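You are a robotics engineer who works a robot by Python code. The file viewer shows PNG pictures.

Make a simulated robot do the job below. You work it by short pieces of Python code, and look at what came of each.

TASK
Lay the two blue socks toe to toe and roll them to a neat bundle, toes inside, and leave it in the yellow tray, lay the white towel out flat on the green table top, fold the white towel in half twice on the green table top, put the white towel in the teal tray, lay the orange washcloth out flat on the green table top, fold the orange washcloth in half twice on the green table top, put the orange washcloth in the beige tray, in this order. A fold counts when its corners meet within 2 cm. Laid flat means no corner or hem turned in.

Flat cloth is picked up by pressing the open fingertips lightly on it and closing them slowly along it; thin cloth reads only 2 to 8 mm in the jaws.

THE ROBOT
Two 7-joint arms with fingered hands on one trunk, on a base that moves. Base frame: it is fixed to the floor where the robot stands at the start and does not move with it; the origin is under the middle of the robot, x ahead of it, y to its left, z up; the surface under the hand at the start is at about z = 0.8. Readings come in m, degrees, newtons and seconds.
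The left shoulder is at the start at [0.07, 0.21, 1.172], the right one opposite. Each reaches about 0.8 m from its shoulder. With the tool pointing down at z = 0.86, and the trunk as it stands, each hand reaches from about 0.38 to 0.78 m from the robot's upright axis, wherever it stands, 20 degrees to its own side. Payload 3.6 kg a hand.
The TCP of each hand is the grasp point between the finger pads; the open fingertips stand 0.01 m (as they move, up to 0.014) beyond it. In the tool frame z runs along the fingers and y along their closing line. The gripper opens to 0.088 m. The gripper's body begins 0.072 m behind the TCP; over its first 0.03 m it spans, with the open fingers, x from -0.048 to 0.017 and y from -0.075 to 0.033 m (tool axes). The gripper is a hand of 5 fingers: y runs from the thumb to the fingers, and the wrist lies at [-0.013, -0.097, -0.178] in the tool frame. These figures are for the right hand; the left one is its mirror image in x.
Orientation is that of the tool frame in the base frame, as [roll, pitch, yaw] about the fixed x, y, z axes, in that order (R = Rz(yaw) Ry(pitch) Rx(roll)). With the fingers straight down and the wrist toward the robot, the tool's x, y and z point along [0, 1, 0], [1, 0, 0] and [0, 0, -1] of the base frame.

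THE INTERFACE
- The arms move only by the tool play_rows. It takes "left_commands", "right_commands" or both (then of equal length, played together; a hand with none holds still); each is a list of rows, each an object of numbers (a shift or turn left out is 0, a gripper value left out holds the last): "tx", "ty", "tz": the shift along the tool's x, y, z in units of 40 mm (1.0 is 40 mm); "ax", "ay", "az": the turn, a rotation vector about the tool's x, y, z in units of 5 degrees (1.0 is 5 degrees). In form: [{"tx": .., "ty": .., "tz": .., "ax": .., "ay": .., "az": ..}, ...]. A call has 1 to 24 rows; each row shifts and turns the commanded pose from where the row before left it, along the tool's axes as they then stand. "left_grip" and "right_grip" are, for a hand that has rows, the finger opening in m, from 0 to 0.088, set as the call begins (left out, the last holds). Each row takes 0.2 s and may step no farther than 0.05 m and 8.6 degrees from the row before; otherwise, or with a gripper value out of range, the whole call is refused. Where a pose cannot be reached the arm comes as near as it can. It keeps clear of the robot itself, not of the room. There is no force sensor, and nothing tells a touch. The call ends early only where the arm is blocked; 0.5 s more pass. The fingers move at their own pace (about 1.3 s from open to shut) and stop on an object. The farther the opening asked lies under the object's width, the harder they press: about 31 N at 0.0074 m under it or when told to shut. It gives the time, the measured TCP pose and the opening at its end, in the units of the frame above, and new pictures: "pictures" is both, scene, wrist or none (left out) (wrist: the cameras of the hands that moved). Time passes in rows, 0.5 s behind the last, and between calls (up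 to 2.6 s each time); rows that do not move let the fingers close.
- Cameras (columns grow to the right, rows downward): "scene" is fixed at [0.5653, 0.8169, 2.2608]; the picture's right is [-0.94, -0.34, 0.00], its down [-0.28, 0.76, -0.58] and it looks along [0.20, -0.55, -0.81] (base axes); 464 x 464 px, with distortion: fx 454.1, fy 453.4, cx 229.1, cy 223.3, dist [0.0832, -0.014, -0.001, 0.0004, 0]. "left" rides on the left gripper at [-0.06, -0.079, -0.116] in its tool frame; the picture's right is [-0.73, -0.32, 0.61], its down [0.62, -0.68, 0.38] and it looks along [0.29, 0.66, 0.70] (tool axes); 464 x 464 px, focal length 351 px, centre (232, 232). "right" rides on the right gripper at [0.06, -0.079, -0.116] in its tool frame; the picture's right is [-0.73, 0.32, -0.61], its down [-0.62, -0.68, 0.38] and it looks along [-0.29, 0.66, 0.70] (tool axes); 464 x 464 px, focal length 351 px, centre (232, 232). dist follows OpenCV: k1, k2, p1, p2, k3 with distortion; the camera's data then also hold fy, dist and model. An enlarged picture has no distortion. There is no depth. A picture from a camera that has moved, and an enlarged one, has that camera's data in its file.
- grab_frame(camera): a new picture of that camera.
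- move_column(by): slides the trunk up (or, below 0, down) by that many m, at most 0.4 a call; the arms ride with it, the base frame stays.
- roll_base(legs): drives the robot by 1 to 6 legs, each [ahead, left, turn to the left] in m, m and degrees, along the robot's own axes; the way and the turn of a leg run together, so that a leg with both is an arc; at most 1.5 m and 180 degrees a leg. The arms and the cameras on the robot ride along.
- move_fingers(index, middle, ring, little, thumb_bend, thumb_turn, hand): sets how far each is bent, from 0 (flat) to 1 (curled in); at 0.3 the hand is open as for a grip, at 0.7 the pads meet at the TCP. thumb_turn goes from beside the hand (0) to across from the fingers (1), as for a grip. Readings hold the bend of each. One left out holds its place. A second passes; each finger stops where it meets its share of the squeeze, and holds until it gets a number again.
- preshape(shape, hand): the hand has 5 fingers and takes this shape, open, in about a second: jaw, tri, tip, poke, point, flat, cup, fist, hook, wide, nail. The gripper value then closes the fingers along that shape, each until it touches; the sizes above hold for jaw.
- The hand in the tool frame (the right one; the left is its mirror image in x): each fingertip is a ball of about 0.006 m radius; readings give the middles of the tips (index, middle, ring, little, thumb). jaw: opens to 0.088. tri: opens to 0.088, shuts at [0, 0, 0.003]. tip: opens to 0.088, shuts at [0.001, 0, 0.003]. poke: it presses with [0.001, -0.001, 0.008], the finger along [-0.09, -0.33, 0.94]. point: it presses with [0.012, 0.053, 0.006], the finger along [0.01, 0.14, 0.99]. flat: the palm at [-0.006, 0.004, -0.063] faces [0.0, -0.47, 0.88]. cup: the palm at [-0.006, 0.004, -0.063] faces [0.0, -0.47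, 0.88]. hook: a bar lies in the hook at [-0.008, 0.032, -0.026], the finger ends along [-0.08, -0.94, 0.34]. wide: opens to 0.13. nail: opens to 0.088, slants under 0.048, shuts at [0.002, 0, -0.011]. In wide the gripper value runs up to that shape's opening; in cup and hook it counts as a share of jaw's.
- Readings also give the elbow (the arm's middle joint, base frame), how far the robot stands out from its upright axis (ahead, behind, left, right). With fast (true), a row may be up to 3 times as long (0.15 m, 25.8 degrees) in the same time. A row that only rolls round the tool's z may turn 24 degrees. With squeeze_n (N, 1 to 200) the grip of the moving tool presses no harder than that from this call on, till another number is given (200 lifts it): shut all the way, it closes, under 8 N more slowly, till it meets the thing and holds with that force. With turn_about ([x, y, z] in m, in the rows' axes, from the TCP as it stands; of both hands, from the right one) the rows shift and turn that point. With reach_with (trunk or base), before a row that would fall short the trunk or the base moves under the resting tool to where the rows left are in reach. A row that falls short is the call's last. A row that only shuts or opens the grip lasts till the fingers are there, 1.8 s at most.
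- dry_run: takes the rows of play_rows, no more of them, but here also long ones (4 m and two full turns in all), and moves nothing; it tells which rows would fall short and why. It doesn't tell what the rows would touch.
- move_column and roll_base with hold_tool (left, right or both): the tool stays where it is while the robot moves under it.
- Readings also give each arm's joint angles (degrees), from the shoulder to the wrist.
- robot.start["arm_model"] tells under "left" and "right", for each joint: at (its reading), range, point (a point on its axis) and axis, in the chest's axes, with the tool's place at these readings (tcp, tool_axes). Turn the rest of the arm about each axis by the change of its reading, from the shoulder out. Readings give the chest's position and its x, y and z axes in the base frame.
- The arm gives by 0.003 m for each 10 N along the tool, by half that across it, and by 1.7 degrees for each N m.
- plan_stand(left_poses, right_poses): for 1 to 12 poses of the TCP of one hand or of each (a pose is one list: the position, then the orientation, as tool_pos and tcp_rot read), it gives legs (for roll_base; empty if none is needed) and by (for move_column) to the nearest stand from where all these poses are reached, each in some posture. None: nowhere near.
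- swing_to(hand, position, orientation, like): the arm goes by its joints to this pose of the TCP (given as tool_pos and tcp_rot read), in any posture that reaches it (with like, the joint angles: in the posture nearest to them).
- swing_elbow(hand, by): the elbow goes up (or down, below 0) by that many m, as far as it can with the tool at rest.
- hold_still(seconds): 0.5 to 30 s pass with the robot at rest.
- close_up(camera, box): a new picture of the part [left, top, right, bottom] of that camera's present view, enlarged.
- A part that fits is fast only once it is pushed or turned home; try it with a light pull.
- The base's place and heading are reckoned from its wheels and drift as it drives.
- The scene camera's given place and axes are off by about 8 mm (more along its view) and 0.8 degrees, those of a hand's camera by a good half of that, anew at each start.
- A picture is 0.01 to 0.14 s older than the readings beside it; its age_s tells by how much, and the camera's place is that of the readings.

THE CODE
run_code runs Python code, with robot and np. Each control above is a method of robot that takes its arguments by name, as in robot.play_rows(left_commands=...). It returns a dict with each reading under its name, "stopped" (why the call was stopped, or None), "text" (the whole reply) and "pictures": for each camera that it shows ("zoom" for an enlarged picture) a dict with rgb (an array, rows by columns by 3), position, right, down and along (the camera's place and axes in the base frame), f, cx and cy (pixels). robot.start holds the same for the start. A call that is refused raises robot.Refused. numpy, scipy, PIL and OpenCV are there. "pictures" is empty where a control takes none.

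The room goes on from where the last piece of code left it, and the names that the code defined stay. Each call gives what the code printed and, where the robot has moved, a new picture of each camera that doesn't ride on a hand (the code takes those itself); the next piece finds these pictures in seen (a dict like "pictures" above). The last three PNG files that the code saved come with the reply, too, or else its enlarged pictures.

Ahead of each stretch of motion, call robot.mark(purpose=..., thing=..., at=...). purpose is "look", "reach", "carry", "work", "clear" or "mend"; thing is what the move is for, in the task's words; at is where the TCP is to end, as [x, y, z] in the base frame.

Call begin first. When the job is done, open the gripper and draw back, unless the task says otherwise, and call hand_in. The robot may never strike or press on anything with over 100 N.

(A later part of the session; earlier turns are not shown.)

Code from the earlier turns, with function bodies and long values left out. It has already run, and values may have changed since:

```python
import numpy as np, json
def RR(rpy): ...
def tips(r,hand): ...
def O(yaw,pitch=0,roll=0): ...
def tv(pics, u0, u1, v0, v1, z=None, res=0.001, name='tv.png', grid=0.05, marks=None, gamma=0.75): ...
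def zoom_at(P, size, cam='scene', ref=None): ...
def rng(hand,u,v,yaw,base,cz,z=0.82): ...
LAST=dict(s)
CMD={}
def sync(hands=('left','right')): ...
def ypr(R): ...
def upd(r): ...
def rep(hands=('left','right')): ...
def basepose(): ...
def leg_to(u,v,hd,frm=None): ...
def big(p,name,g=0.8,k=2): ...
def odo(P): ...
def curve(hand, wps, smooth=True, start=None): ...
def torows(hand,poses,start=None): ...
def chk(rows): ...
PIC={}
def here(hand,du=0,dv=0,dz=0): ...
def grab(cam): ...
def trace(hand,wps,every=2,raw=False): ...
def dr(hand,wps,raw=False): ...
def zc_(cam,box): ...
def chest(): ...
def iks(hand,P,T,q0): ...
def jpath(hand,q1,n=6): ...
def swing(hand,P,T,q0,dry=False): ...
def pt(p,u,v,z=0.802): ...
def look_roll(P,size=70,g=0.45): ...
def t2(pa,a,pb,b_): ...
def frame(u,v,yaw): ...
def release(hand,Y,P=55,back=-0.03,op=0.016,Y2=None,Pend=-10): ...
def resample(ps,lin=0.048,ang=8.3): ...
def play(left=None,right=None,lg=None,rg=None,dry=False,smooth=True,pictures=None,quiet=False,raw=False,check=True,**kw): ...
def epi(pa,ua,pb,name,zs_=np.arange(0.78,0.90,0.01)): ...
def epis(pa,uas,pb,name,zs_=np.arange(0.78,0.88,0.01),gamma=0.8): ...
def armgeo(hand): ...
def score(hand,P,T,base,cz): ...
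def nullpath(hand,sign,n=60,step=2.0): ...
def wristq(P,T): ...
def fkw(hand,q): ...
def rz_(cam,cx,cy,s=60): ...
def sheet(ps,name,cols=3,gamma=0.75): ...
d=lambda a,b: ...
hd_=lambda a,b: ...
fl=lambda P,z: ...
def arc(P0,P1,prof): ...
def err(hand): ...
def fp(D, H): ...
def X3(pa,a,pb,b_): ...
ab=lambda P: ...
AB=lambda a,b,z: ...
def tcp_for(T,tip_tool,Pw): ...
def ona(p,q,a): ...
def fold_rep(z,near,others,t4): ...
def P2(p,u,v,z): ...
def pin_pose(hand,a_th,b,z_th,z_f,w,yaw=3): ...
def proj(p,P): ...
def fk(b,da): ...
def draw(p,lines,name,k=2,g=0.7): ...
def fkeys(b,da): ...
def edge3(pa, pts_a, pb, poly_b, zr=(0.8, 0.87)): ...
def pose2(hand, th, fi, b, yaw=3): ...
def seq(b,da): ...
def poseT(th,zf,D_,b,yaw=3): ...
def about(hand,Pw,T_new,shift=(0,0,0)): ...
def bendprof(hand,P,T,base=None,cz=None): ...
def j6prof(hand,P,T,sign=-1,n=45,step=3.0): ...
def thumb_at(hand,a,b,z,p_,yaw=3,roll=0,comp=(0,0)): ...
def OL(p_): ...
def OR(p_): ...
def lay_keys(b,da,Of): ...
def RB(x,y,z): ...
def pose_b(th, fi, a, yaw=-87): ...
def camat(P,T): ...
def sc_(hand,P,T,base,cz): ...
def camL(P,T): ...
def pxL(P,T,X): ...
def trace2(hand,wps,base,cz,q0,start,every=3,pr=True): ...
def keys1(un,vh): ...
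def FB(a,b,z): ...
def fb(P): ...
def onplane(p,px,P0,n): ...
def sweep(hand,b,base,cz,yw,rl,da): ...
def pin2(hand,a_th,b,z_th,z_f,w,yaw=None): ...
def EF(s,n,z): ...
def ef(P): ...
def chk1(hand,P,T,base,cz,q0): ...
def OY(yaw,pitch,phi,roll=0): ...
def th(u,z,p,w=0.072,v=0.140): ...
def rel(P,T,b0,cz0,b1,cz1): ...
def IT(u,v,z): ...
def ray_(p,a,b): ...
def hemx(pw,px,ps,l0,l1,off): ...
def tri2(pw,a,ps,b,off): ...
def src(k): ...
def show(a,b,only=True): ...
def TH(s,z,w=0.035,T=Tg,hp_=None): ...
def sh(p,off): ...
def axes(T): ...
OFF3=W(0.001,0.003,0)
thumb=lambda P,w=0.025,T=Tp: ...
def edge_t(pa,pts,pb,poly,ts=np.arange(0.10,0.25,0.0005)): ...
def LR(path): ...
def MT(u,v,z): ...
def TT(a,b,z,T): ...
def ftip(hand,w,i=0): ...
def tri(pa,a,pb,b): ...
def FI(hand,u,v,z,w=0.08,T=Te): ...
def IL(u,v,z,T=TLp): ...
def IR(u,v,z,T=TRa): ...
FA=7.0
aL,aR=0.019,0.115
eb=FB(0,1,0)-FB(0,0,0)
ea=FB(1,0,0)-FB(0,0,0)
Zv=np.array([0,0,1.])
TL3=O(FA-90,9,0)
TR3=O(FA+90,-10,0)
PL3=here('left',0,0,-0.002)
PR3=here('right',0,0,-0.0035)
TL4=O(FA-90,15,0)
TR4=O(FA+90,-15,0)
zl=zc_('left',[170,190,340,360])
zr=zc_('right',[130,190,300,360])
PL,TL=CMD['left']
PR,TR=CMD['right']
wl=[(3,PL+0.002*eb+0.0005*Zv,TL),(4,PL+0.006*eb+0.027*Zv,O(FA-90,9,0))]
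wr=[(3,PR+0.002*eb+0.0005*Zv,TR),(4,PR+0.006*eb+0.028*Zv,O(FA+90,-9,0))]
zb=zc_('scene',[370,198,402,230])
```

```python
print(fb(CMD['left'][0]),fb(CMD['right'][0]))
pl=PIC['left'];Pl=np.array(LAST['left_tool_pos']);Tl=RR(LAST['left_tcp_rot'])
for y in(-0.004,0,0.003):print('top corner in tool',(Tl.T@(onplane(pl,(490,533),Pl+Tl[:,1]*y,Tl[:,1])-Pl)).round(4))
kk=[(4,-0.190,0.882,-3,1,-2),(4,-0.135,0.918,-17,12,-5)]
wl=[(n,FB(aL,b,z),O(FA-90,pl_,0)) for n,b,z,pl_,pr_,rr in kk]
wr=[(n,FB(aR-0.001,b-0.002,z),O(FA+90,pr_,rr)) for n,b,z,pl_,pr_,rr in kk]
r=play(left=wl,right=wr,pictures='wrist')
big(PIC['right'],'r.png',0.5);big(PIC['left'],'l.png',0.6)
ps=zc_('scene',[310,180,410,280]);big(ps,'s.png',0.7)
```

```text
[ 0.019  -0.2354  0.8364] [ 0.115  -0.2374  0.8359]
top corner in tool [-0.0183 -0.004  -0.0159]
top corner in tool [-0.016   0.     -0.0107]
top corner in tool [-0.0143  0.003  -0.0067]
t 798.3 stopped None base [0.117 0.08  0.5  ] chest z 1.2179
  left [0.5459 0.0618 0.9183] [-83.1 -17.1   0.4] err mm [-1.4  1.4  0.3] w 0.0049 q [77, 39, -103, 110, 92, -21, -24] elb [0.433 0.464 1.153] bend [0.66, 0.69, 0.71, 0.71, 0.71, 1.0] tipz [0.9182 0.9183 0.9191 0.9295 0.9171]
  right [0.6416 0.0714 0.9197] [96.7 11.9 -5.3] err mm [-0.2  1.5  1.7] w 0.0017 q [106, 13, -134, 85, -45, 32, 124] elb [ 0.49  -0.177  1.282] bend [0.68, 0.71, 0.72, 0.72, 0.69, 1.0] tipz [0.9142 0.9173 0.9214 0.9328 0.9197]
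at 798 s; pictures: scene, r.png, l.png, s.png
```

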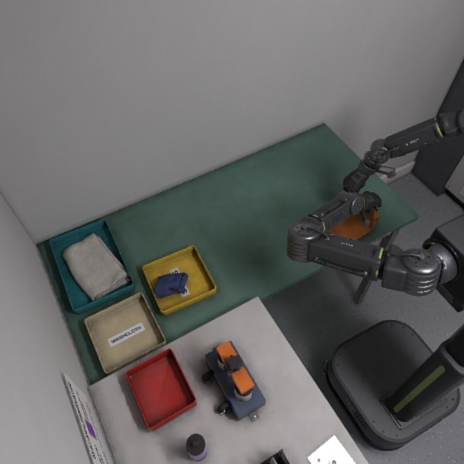

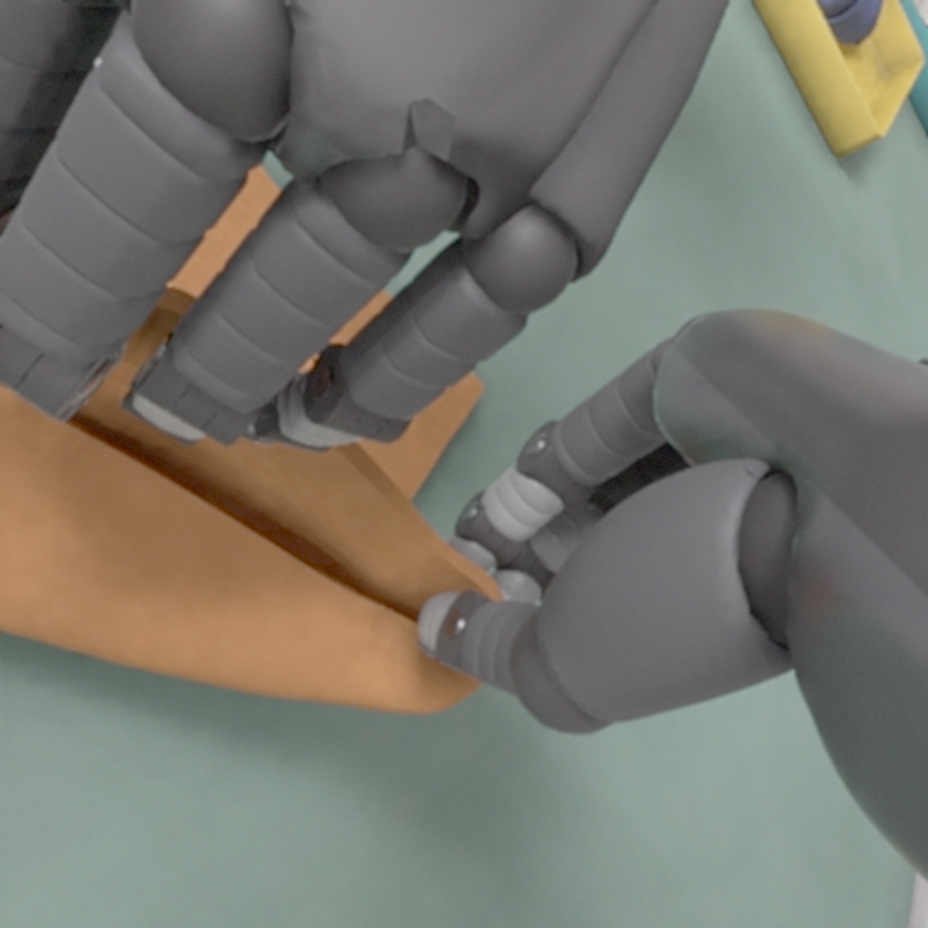

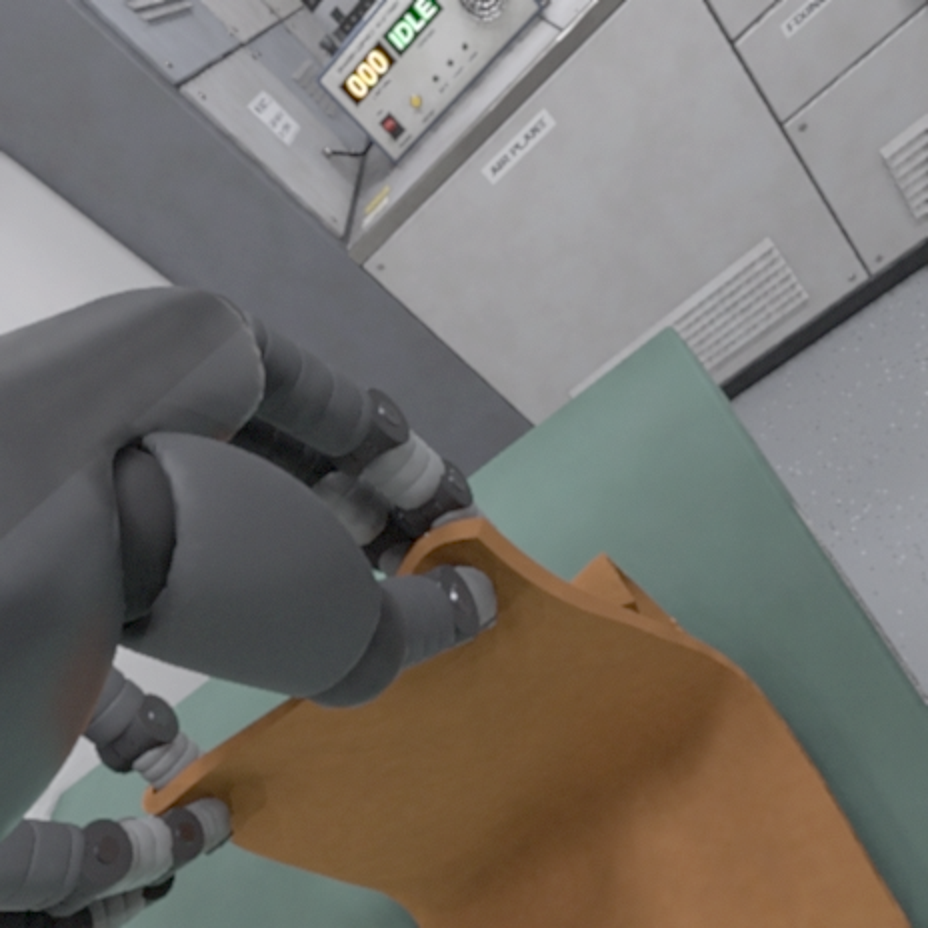

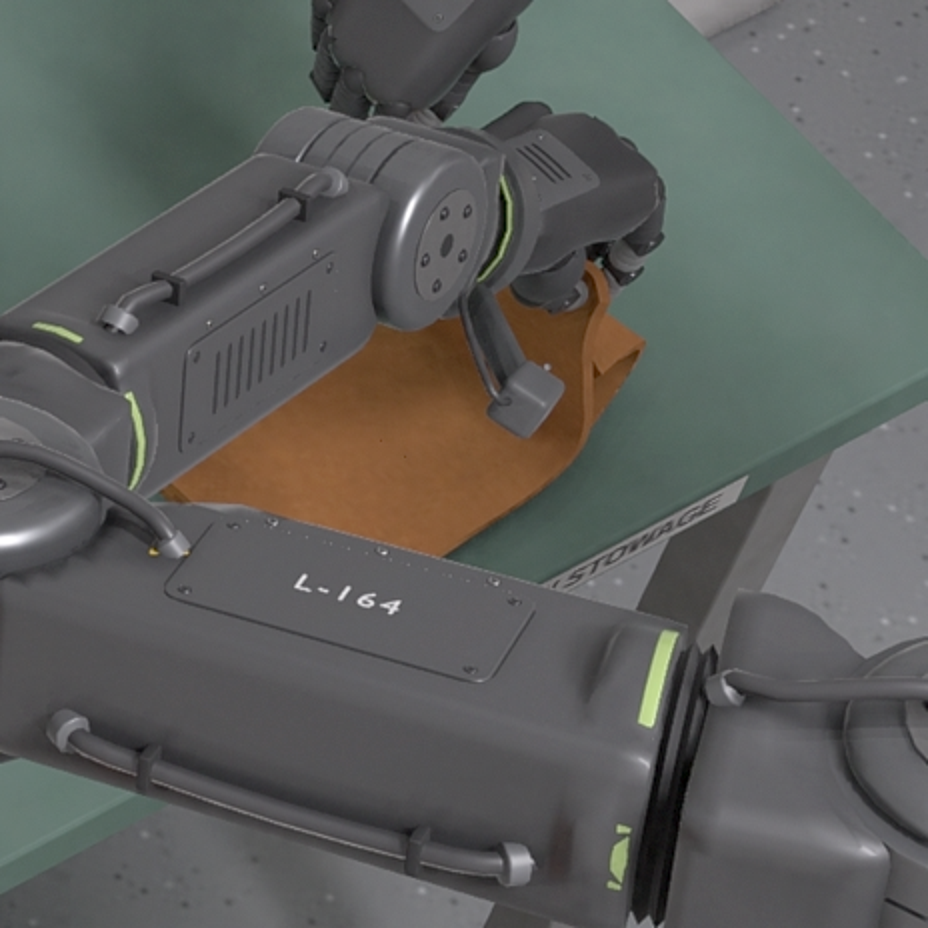

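```python
za=zc_('scene',[362,204,388,234]);big(za,'a.png',0.65)
zl=zc_('left',[260,250,390,380]);big(zl,'b.png',0.6)
pl=PIC['left'];pr=PIC['right'];s0=sh(ps,OFF3)
X,e=tri(pl,(605,555),s0,(645,345));print(fb(X),e)
X,e=tri(pl,(635,602),s0,(600,372));print(fb(X),e)
for z in(0.81,0.82):print(z,fb(P2(pl,605,555,z)),fb(P2(s0,645,345,z)))
print([fb(P2(pr,*p,0.803)).tolist() for p in[(2,632),(150,672),(300,700),(430,712)]])
```

```text
[ 0.005  -0.1748  0.8632] 0.0021
[-0.0038 -0.1318  0.8877] 0.0004
0.81 [ 0.0242 -0.2327  0.81  ] [ 0.0228 -0.2144  0.81  ]
0.82 [ 0.0208 -0.2219  0.82  ] [ 0.0192 -0.2069  0.82  ]
[[0.0534, -0.1797, 0.803], [0.0932, -0.1686, 0.803], [0.1404, -0.1516, 0.803], [0.1891, -0.1294, 0.803]]
at 798 s; pictures: a.png, b.png
```

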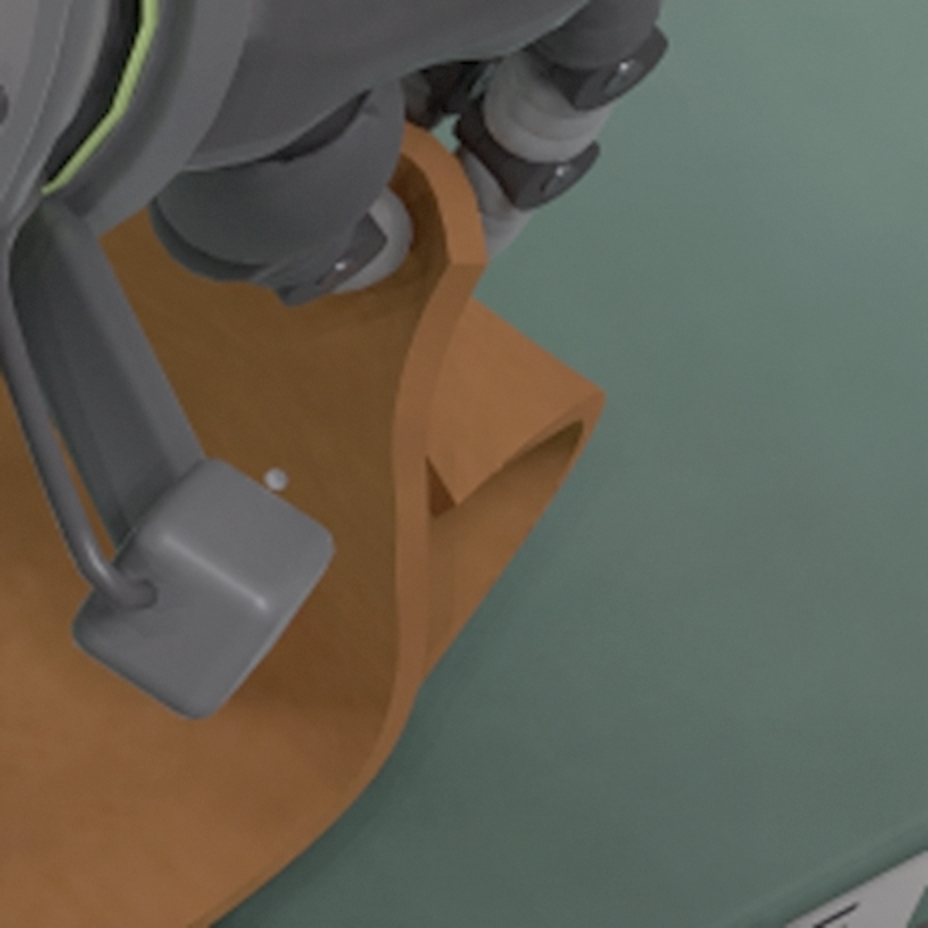

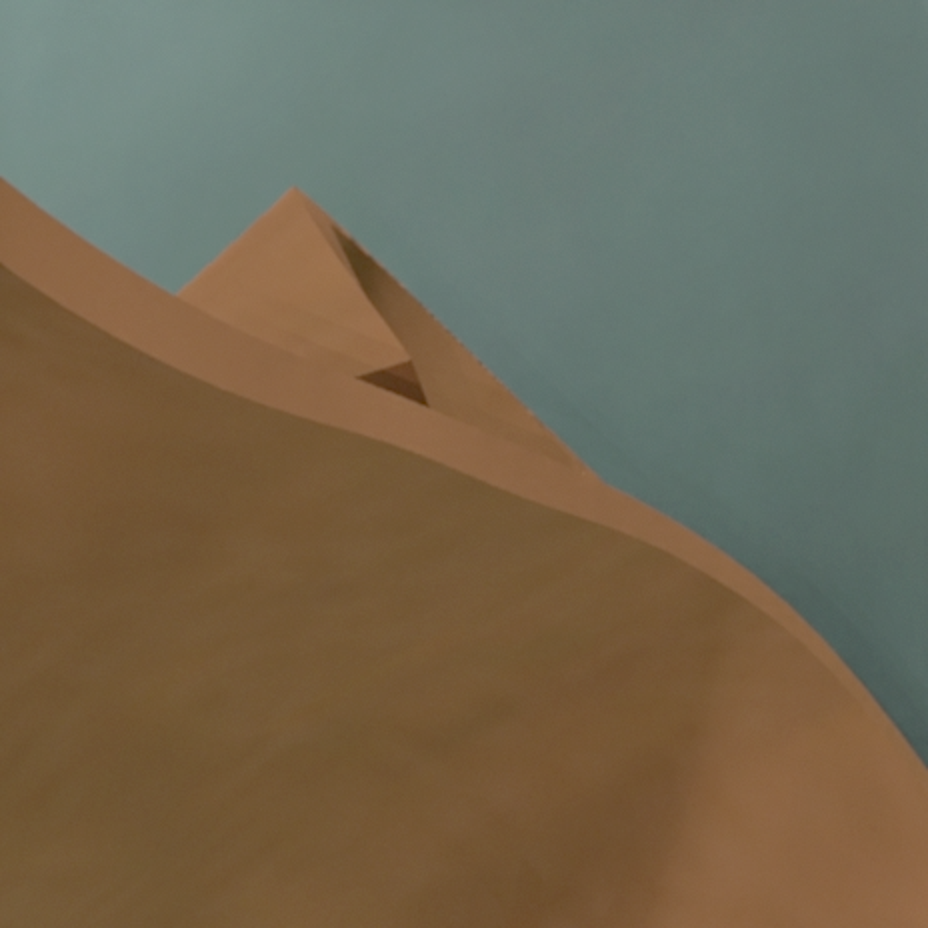

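```python
kk=[(3,-0.098,0.908,-28,21,-8),(3,-0.064,0.880,-38,30,-11)]
wl=[(n,FB(aL-0.001,b,z),O(FA-90,pl_,0)) for n,b,z,pl_,pr_,rr in kk]
wr=[(n,FB(aR-0.001,b-0.002,z),O(FA+90,pr_,rr)) for n,b,z,pl_,pr_,rr in kk]
r=play(left=wl,right=wr,pictures='wrist')
big(PIC['right'],'r.png',0.5);big(PIC['left'],'l.png',0.6)
ps=zc_('scene',[310,180,410,280]);big(ps,'s.png',0.7)
```

```text
t 800.9 stopped None base [0.117 0.08  0.5  ] chest z 1.2206
  left [0.5378 0.1313 0.8794] [-83.  -38.1   0.2] err mm [ 0.1  0.7 -0.6] w 0.0049 q [35, 50, -67, 101, 137, -33, -93] elb [0.323 0.51  1.049] bend [0.66, 0.69, 0.71, 0.71, 0.71, 1.0] tipz [0.8829 0.8826 0.8806 0.8905 0.8783]
  right [0.6363 0.1406 0.8809] [ 96.7  29.9 -11.3] err mm [3.1 0.2 0.9] w 0.0017 q [98, -5, -129, 74, -78, 44, 159] elb [ 0.494 -0.081  1.241] bend [0.68, 0.71, 0.72, 0.72, 0.69, 1.0] tipz [0.8736 0.8788 0.8849 0.896  0.8824]
at 801 s; pictures: scene, r.png, l.png, s.png
```

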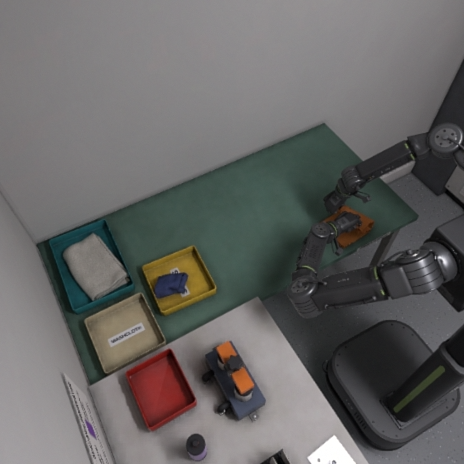

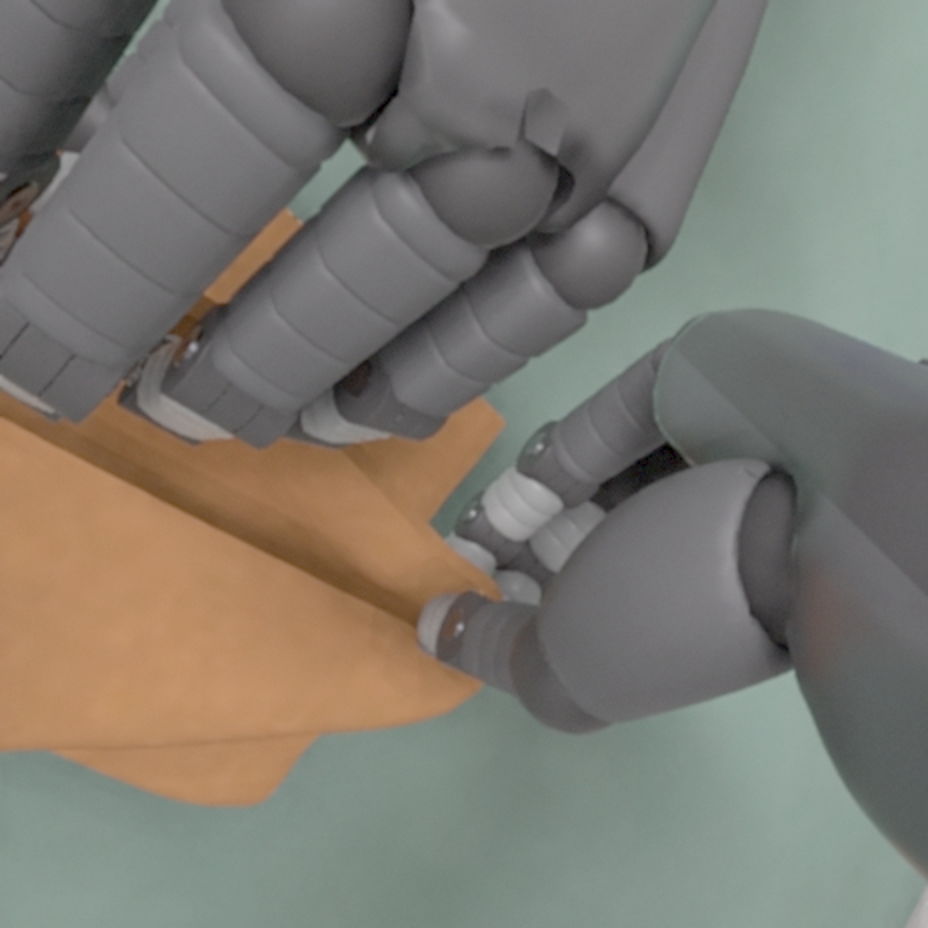

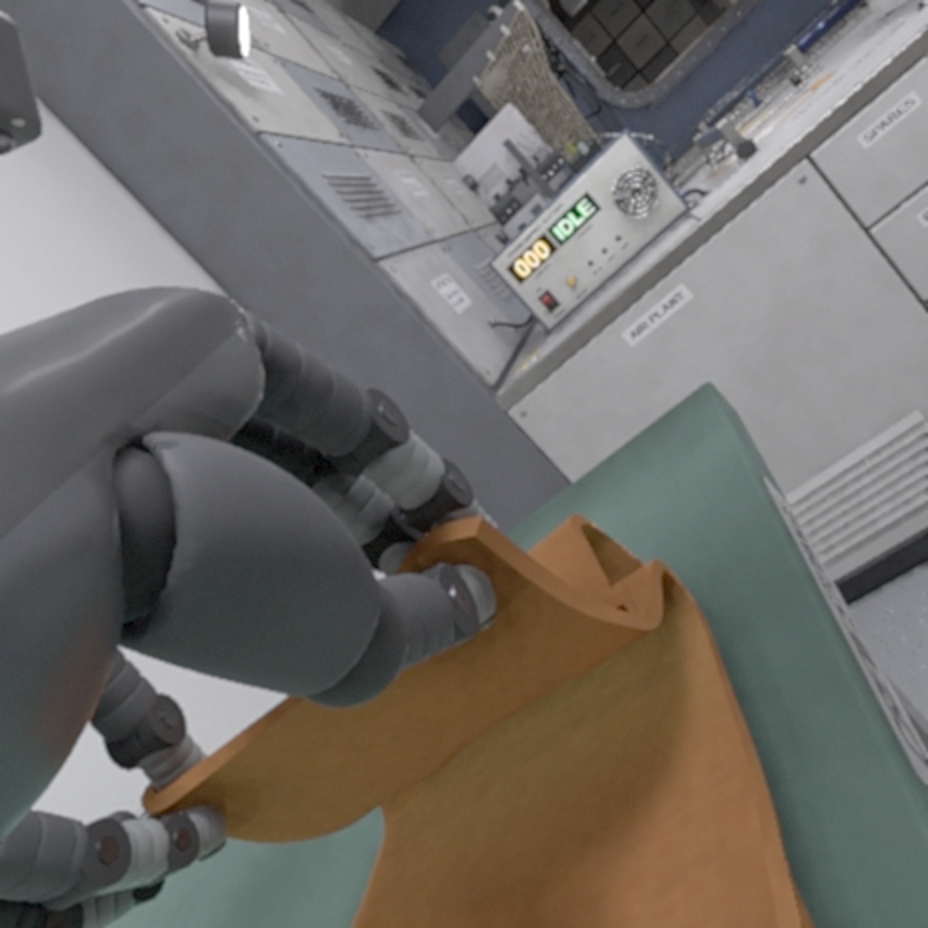

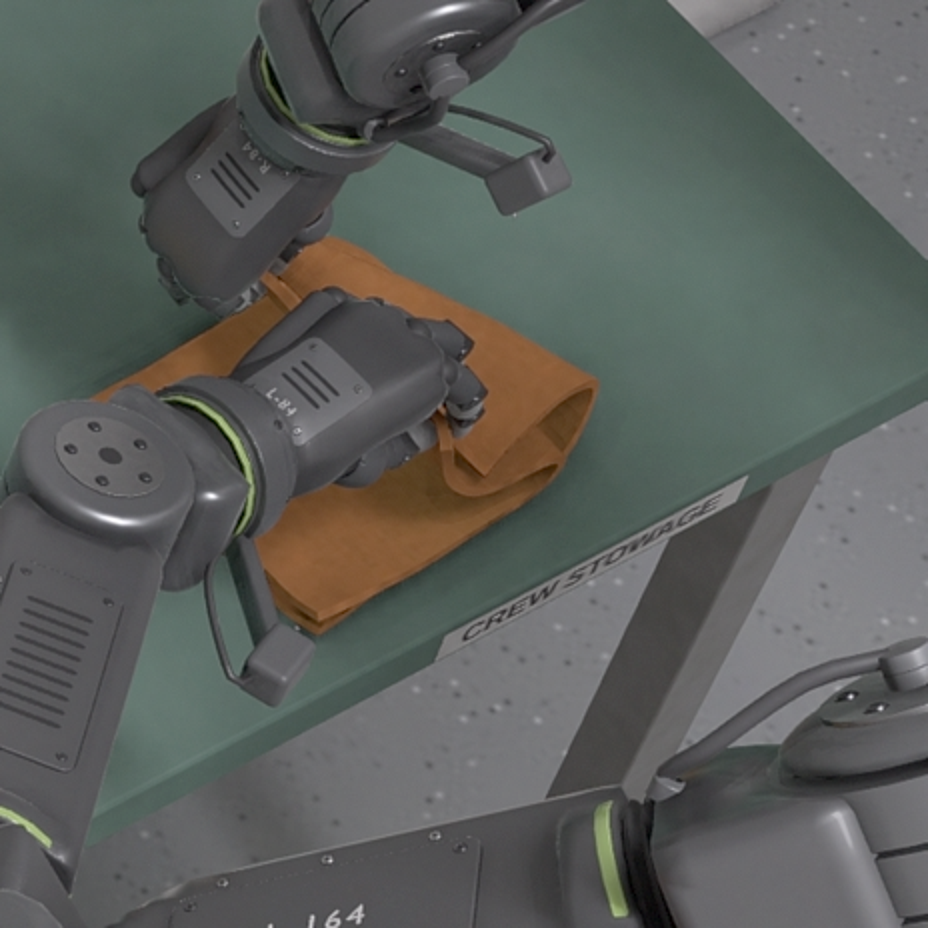

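```python
pl=PIC['left'];pr=PIC['right'];s0=sh(ps,OFF3)
za=zc_('scene',[345,208,385,248]);big(za,'a.png',0.65);sa_=sh(za,OFF3)
print('NL',fb(P2(s0,318,631,0.8035)),'TL',fb(P2(s0,317,612,0.815)))
print('hem',[fb(P2(s0,*p,0.808)).tolist() for p in[(400,575),(460,540),(520,503)]])
for a0 in(0.002,0.008):
    print(a0,'inner',[fb(onplane(s0,p,FB(a0,0,0.8),ea)).tolist() for p in[(563,460),(480,494),(445,478),(440,425)]])
    print('   L cam',[fb(onplane(pl,p,FB(a0,0,0.8),ea)).tolist() for p in[(660,562),(655,625),(480,520),(577,516),(625,608)]])
    print('   outer',[fb(onplane(s0,p,FB(a0,0,0.8),ea)).tolist() for p in[(597,382),(486,475)]])
print('loopL Rcam',fb(P2(pr,504,422,0.811)),'far fold',fb(P2(pr,262,803,0.815)),fb(P2(pr,318,735,0.808)))
print('tri inner loop',fb(tri(pl,(660,562),s0,(563,460))[0]),'outer loop',fb(tri(pl,(577,516),s0,(597,382))[0]),'C',fb(tri(pl,(625,608),s0,(486,475))[0]))
```

```text
NL [ 0.0035 -0.0067  0.8035] TL [ 0.0063 -0.0058  0.815 ]
hem [[0.0017, -0.0498, 0.808], [-0.0006, -0.0818, 0.808], [-0.0022, -0.1148, 0.808]]
0.002 inner [[0.002, -0.1439, 0.8093], [0.002, -0.0879, 0.8331], [0.002, -0.0559, 0.8722], [0.002, -0.037, 0.9246]]
   L cam [[0.002, -0.1587, 0.8165], [0.002, -0.0954, 0.8327], [0.002, -0.054, 0.8924], [0.002, -0.1143, 0.8619], [0.002, -0.0857, 0.846]]
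   outer [[0.002, -0.1443, 0.8643], [0.002, -0.0866, 0.8478]]
0.008 inner [[0.008, -0.1562, 0.7917], [0.008, -0.0996, 0.8158], [0.008, -0.0672, 0.8554], [0.008, -0.0481, 0.9084]]
   L cam [[0.008, -0.1907, 0.8018], [0.008, -0.1184, 0.8203], [0.008, -0.0712, 0.8884], [0.008, -0.14, 0.8537], [0.008, -0.1073, 0.8354]]
   outer [[0.008, -0.1566, 0.8474], [0.008, -0.0982, 0.8307]]
loopL Rcam [ 0.1348 -0.0041  0.811 ] far fold [ 0.1417 -0.1376  0.815 ] [ 0.1481 -0.116   0.808 ]
tri inner loop [-0.0042 -0.1297  0.8296] outer loop [ 0.0098 -0.1562  0.8481] C [ 0.0031 -0.0889  0.8444]
at 801 s; pictures: a.png
```

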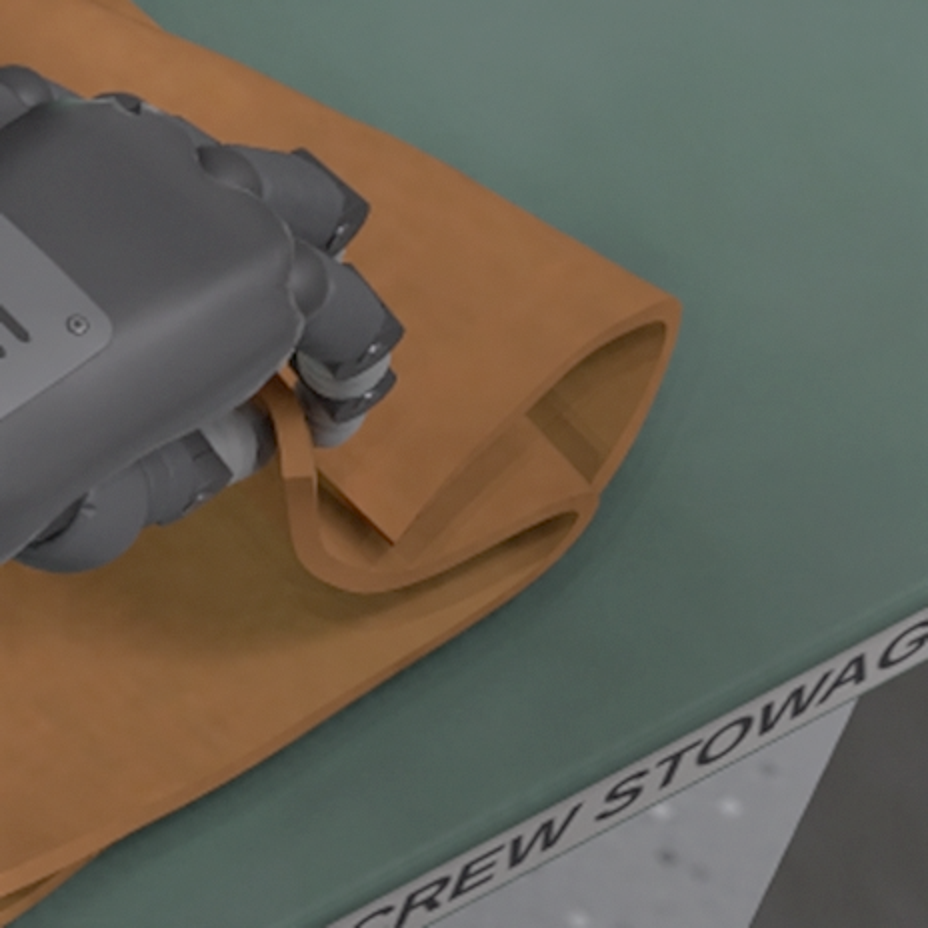

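```python
wl=[(3,FB(0.019,-0.034,0.850),O(FA-90,-45,0)),(3,FB(0.020,-0.016,0.829),O(FA-90,-50,0))]
wr=[(3,FB(0.113,-0.036,0.853),O(FA+90,36,-13)),(3,FB(0.113,-0.017,0.835),O(FA+90,40,-14))]
trace('left',wl,3);trace('right',wr,3)
r=play(left=wl,right=wr,pictures='wrist')
big(PIC['right'],'r.png',0.5);big(PIC['left'],'l.png',0.6)
ps=zc_('scene',[305,190,385,270]);big(ps,'s.png',0.7)
```

```text
3 [ 11.  37. -34.  91. 124. -55. -95.] 0.0 0.0 elb [0.263 0.468 0.976] wr [0.524 0.355 0.907]
6 [   8.   31.  -25.   82.  124.  -66. -102.] 0.0 0.0 elb [0.251 0.443 0.957] wr [0.522 0.377 0.869]
3 [  77.   -6. -106.   64. -108.   66.  161.] 0.0 0.0 elb [ 0.485 -0.063  1.147] wr [0.593 0.192 1.051]
6 [  72.  -13. -103.   54. -115.   70.  159.] 0.0 0.0 elb [ 0.467 -0.027  1.122] wr [0.586 0.224 1.031]
t 803.2 stopped None base [0.117 0.08  0.5  ] chest z 1.2191
  left [0.5332 0.1803 0.8295] [-83.2 -50.2   0.4] err mm [-0.6  1.7  0.5] w 0.0049 q [17, 42, -46, 82, 145, -57, -114] elb [0.279 0.484 0.992] bend [0.66, 0.69, 0.71, 0.71, 0.71, 1.0] tipz [0.835  0.8344 0.8313 0.8401 0.8281]
  right [0.6275 0.1892 0.8336] [ 96.8  40.1 -14.3] err mm [ 1.3  0.3 -1.4] w 0.0017 q [83, -18, -123, 53, -93, 58, 162] elb [ 0.469 -0.01   1.164] bend [0.69, 0.71, 0.72, 0.72, 0.69, 1.0] tipz [0.8256 0.8319 0.8388 0.8492 0.8359]
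at 804 s; pictures: scene, r.png, l.png, s.png
```

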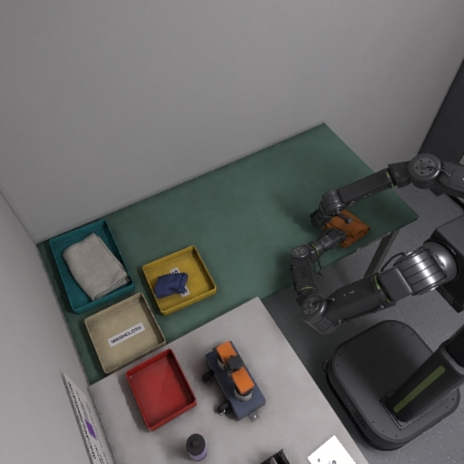

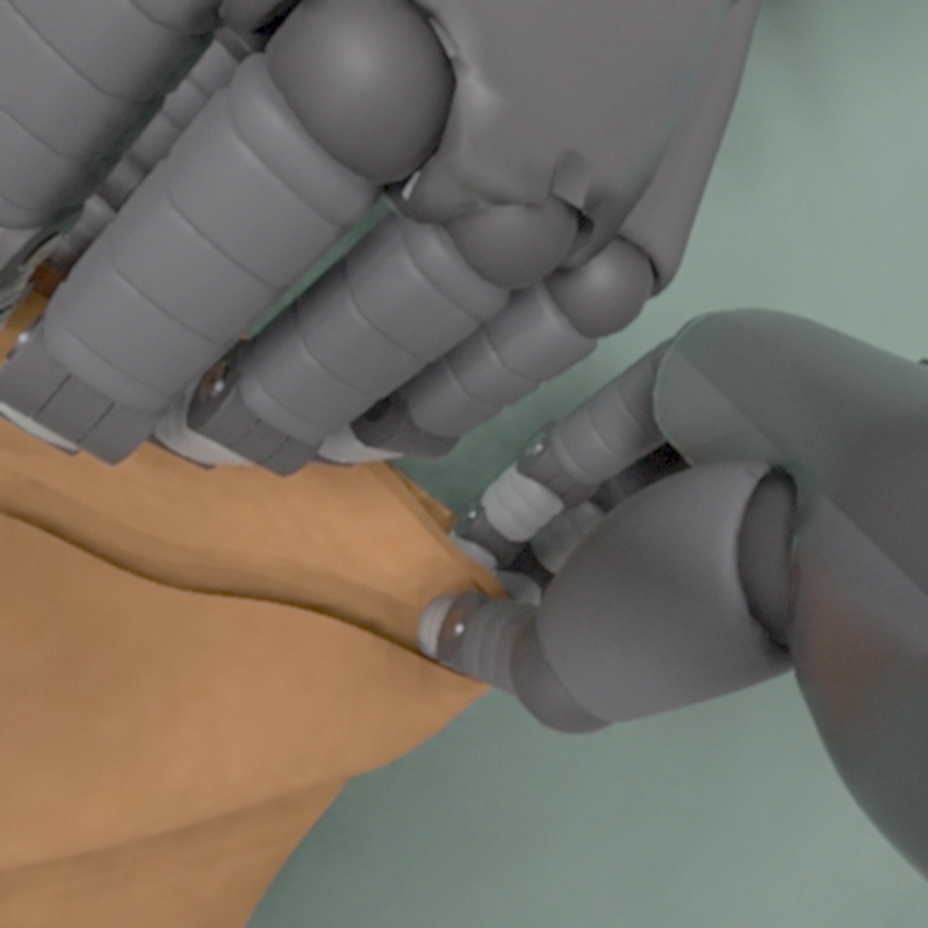

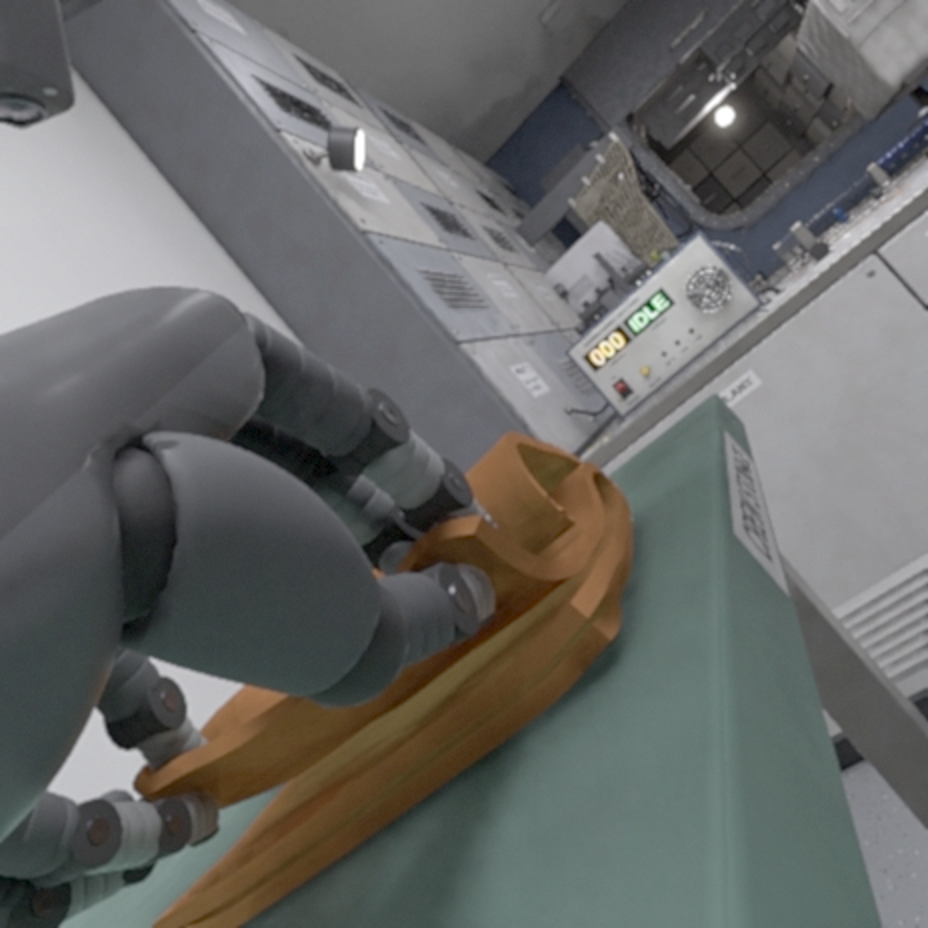

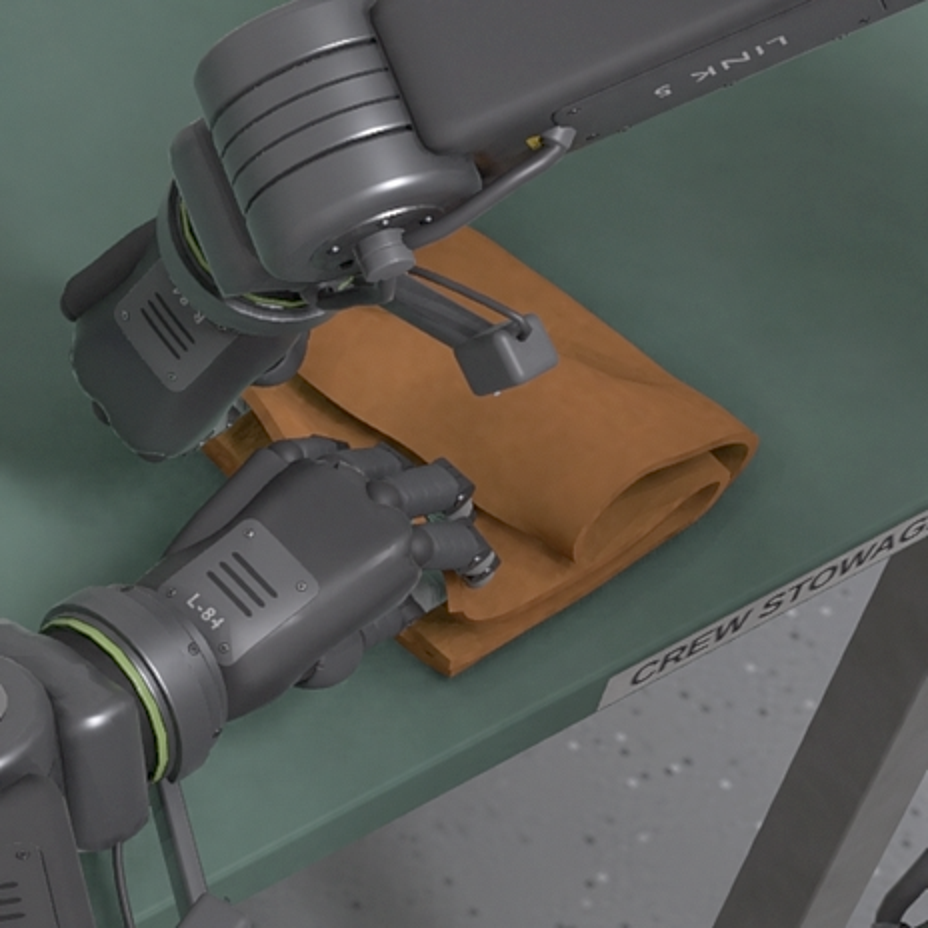

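```python
pl=PIC['left'];pr=PIC['right'];s0=sh(ps,OFF3)
za=zc_('scene',[337,222,373,258]);big(za,'a.png',0.65);sa_=sh(za,OFF3)
zl=zc_('left',[215,205,335,325]);big(zl,'b.png',0.6)
for nm,a,b in[('NL',(614,638),(451,677)),('TL',(572,603),(449,656)),('TR',(479,520),(450,612)),('C',(573,523),(573,563)),('inner loop',(598,470),(728,478)),('outer loop',(580,460),(759,441))]:
    X,e=tri(pl,a,s0,b);print(nm,fb(X),e)
print('NL z',fb(P2(s0,451,677,0.7995)),fb(P2(pl,614,638,0.7995)))
print('far corner R',fb(P2(pr,457,520,0.811)),'Lcam held far corner',fb(tri(pl,(135,781),pr,(520,640))[0]))
```

```text
NL [-0.     -0.0047  0.8053] 0.0032
TL [ 0.0022 -0.004   0.8151] 0.0044
TR [ 0.0058 -0.0025  0.8378] 0.0053
C [ 0.0035 -0.0581  0.8206] 0.0021
inner loop [-0.002  -0.1216  0.8224] 0.0004
outer loop [ 0.0018 -0.1366  0.828 ] 0.0029
NL z [ 0.0036 -0.008   0.7995] [ 0.0043 -0.0251  0.7995]
far corner R [ 0.1142 -0.0031  0.811 ] Lcam held far corner [ 0.1225 -0.0147  0.8425]
at 804 s; pictures: a.png, b.png
```

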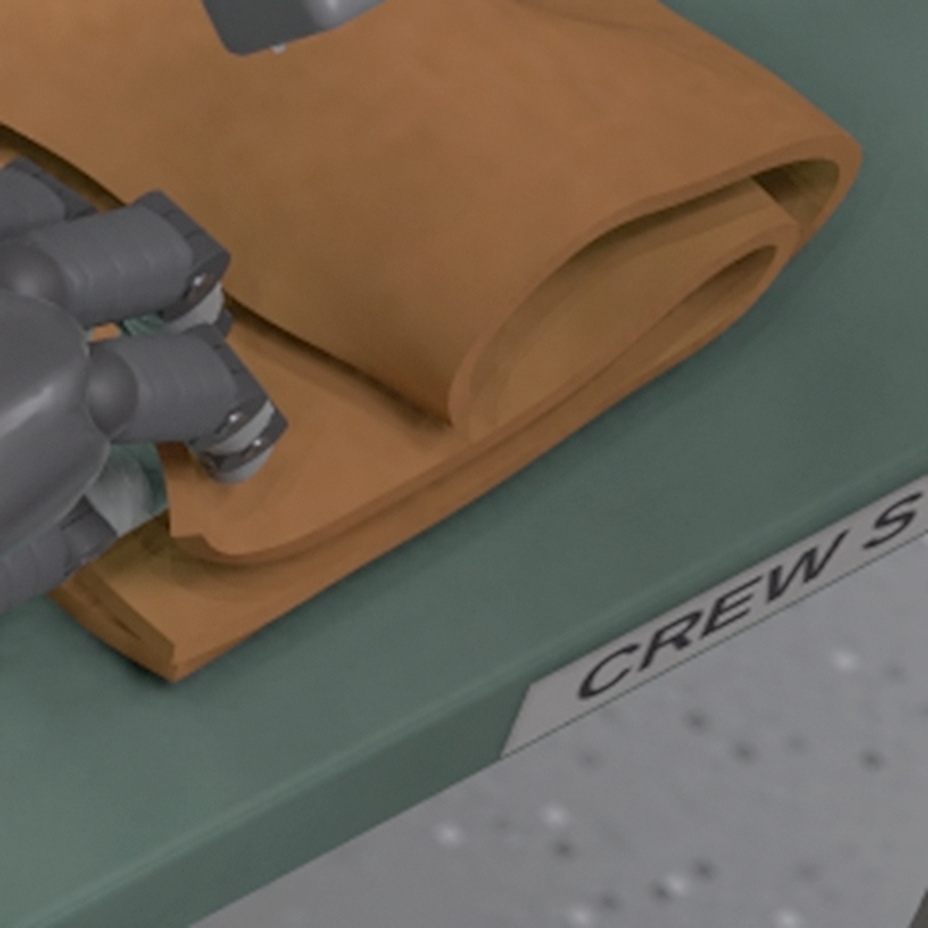

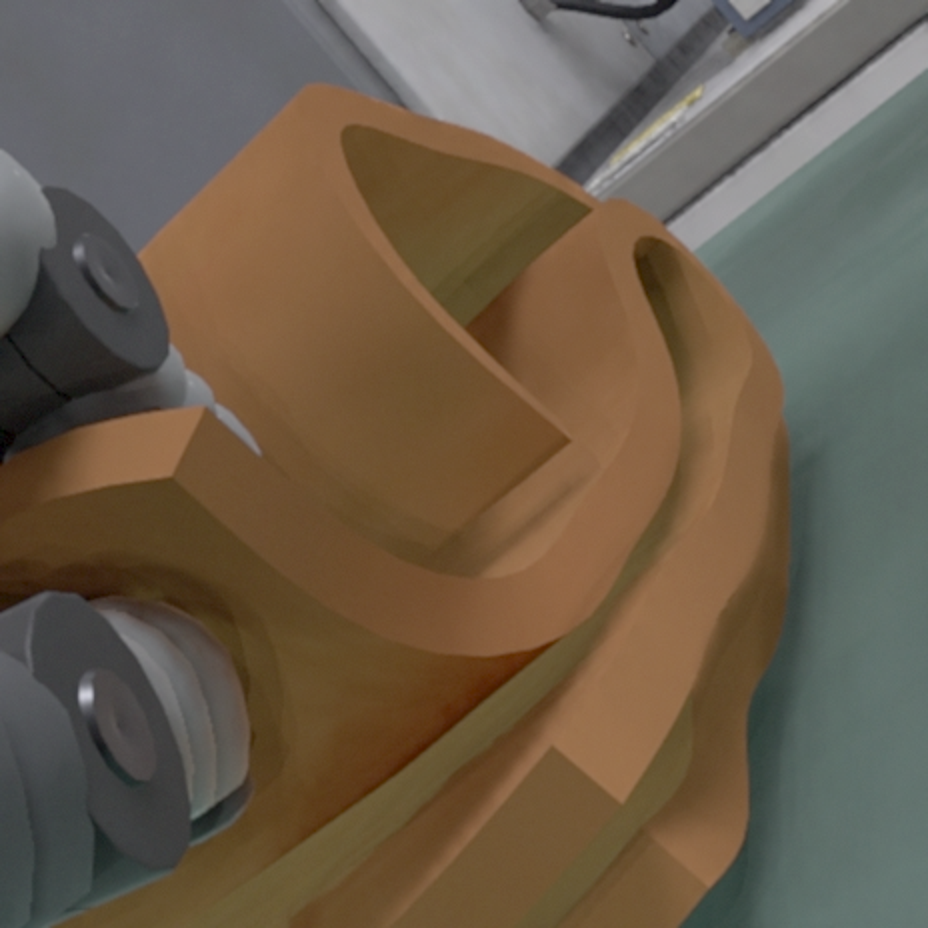

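```python
PL,TL=CMD['left'];PR,TR=CMD['right']
PL1=PL+0.007*TL[:,1]-0.003*eb-0.003*Zv;PR1=PR-0.007*TR[:,1]+0.001*eb
robot.mark(purpose='clear',thing='orange washcloth',at=list(map(float,PL1+0.05*eb+0.03*Zv)))
wl=[(2,PL1,TL),(3,PL1+0.03*eb+0.001*Zv,TL),(3,PL1+0.05*eb-0.015*ea+0.03*Zv,O(FA-80,-47,0))]
wr=[(2,PR1,TR),(3,PR1+0.027*eb+0.003*Zv,O(FA+90,38,-14)),(3,PR1+0.035*eb+0.045*Zv,O(FA+86,28,-12))]
trace('left',wl,4);trace('right',wr,4)
r=play(left=wl,right=wr,lg=0.022,rg=0.02,squeeze_n=200,pictures='wrist')
big(PIC['right'],'r.png',0.5);big(PIC['left'],'l.png',0.6)
ps=zc_('scene',[305,190,385,270]);big(ps,'s.png',0.7)
```

```text
4 [   8.   33.  -25.   82.  126.  -67. -102.] 0.0 0.0 elb [0.249 0.45  0.959] wr [0.521 0.388 0.872]
8 [ -7.  36. -12. 100. 120. -58. -93.] 0.0 0.0 elb [0.187 0.47  0.965] wr [0.468 0.41  0.912]
4 [  72.  -14. -102.   53. -114.   69.  159.] 0.0 0.0 elb [ 0.465 -0.02   1.124] wr [0.583 0.233 1.038]
8 [  75.   -9.  -96.   62. -110.   68.  161.] 0.0 0.0 elb [ 0.479 -0.049  1.141] wr [0.592 0.216 1.085]
t 806.1 stopped None base [0.117 0.08  0.5  ] chest z 1.2181
  left [0.514  0.2196 0.8628] [-73.3 -47.1   0.3] err mm [0.3 0.7 1.4] w 0.0202 q [2, 52, -33, 100, 143, -45, -108] elb [0.218 0.522 1.019] bend [0.6, 0.6, 0.6, 0.6, 0.61, 1.0] tipz [0.8722 0.8734 0.8753 0.8838 0.847 ]
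  right [0.622  0.2194 0.8858] [ 93.1  28.6 -12.3] err mm [0.6 0.2 1.4] w 0.0197 q [77, -10, -98, 62, -108, 67, 162] elb [ 0.483 -0.05   1.149] bend [0.61, 0.61, 0.61, 0.61, 0.61, 1.0] tipz [0.8744 0.8778 0.8831 0.8932 0.8903]
at 806 s; pictures: scene, r.png, l.png, s.png
```

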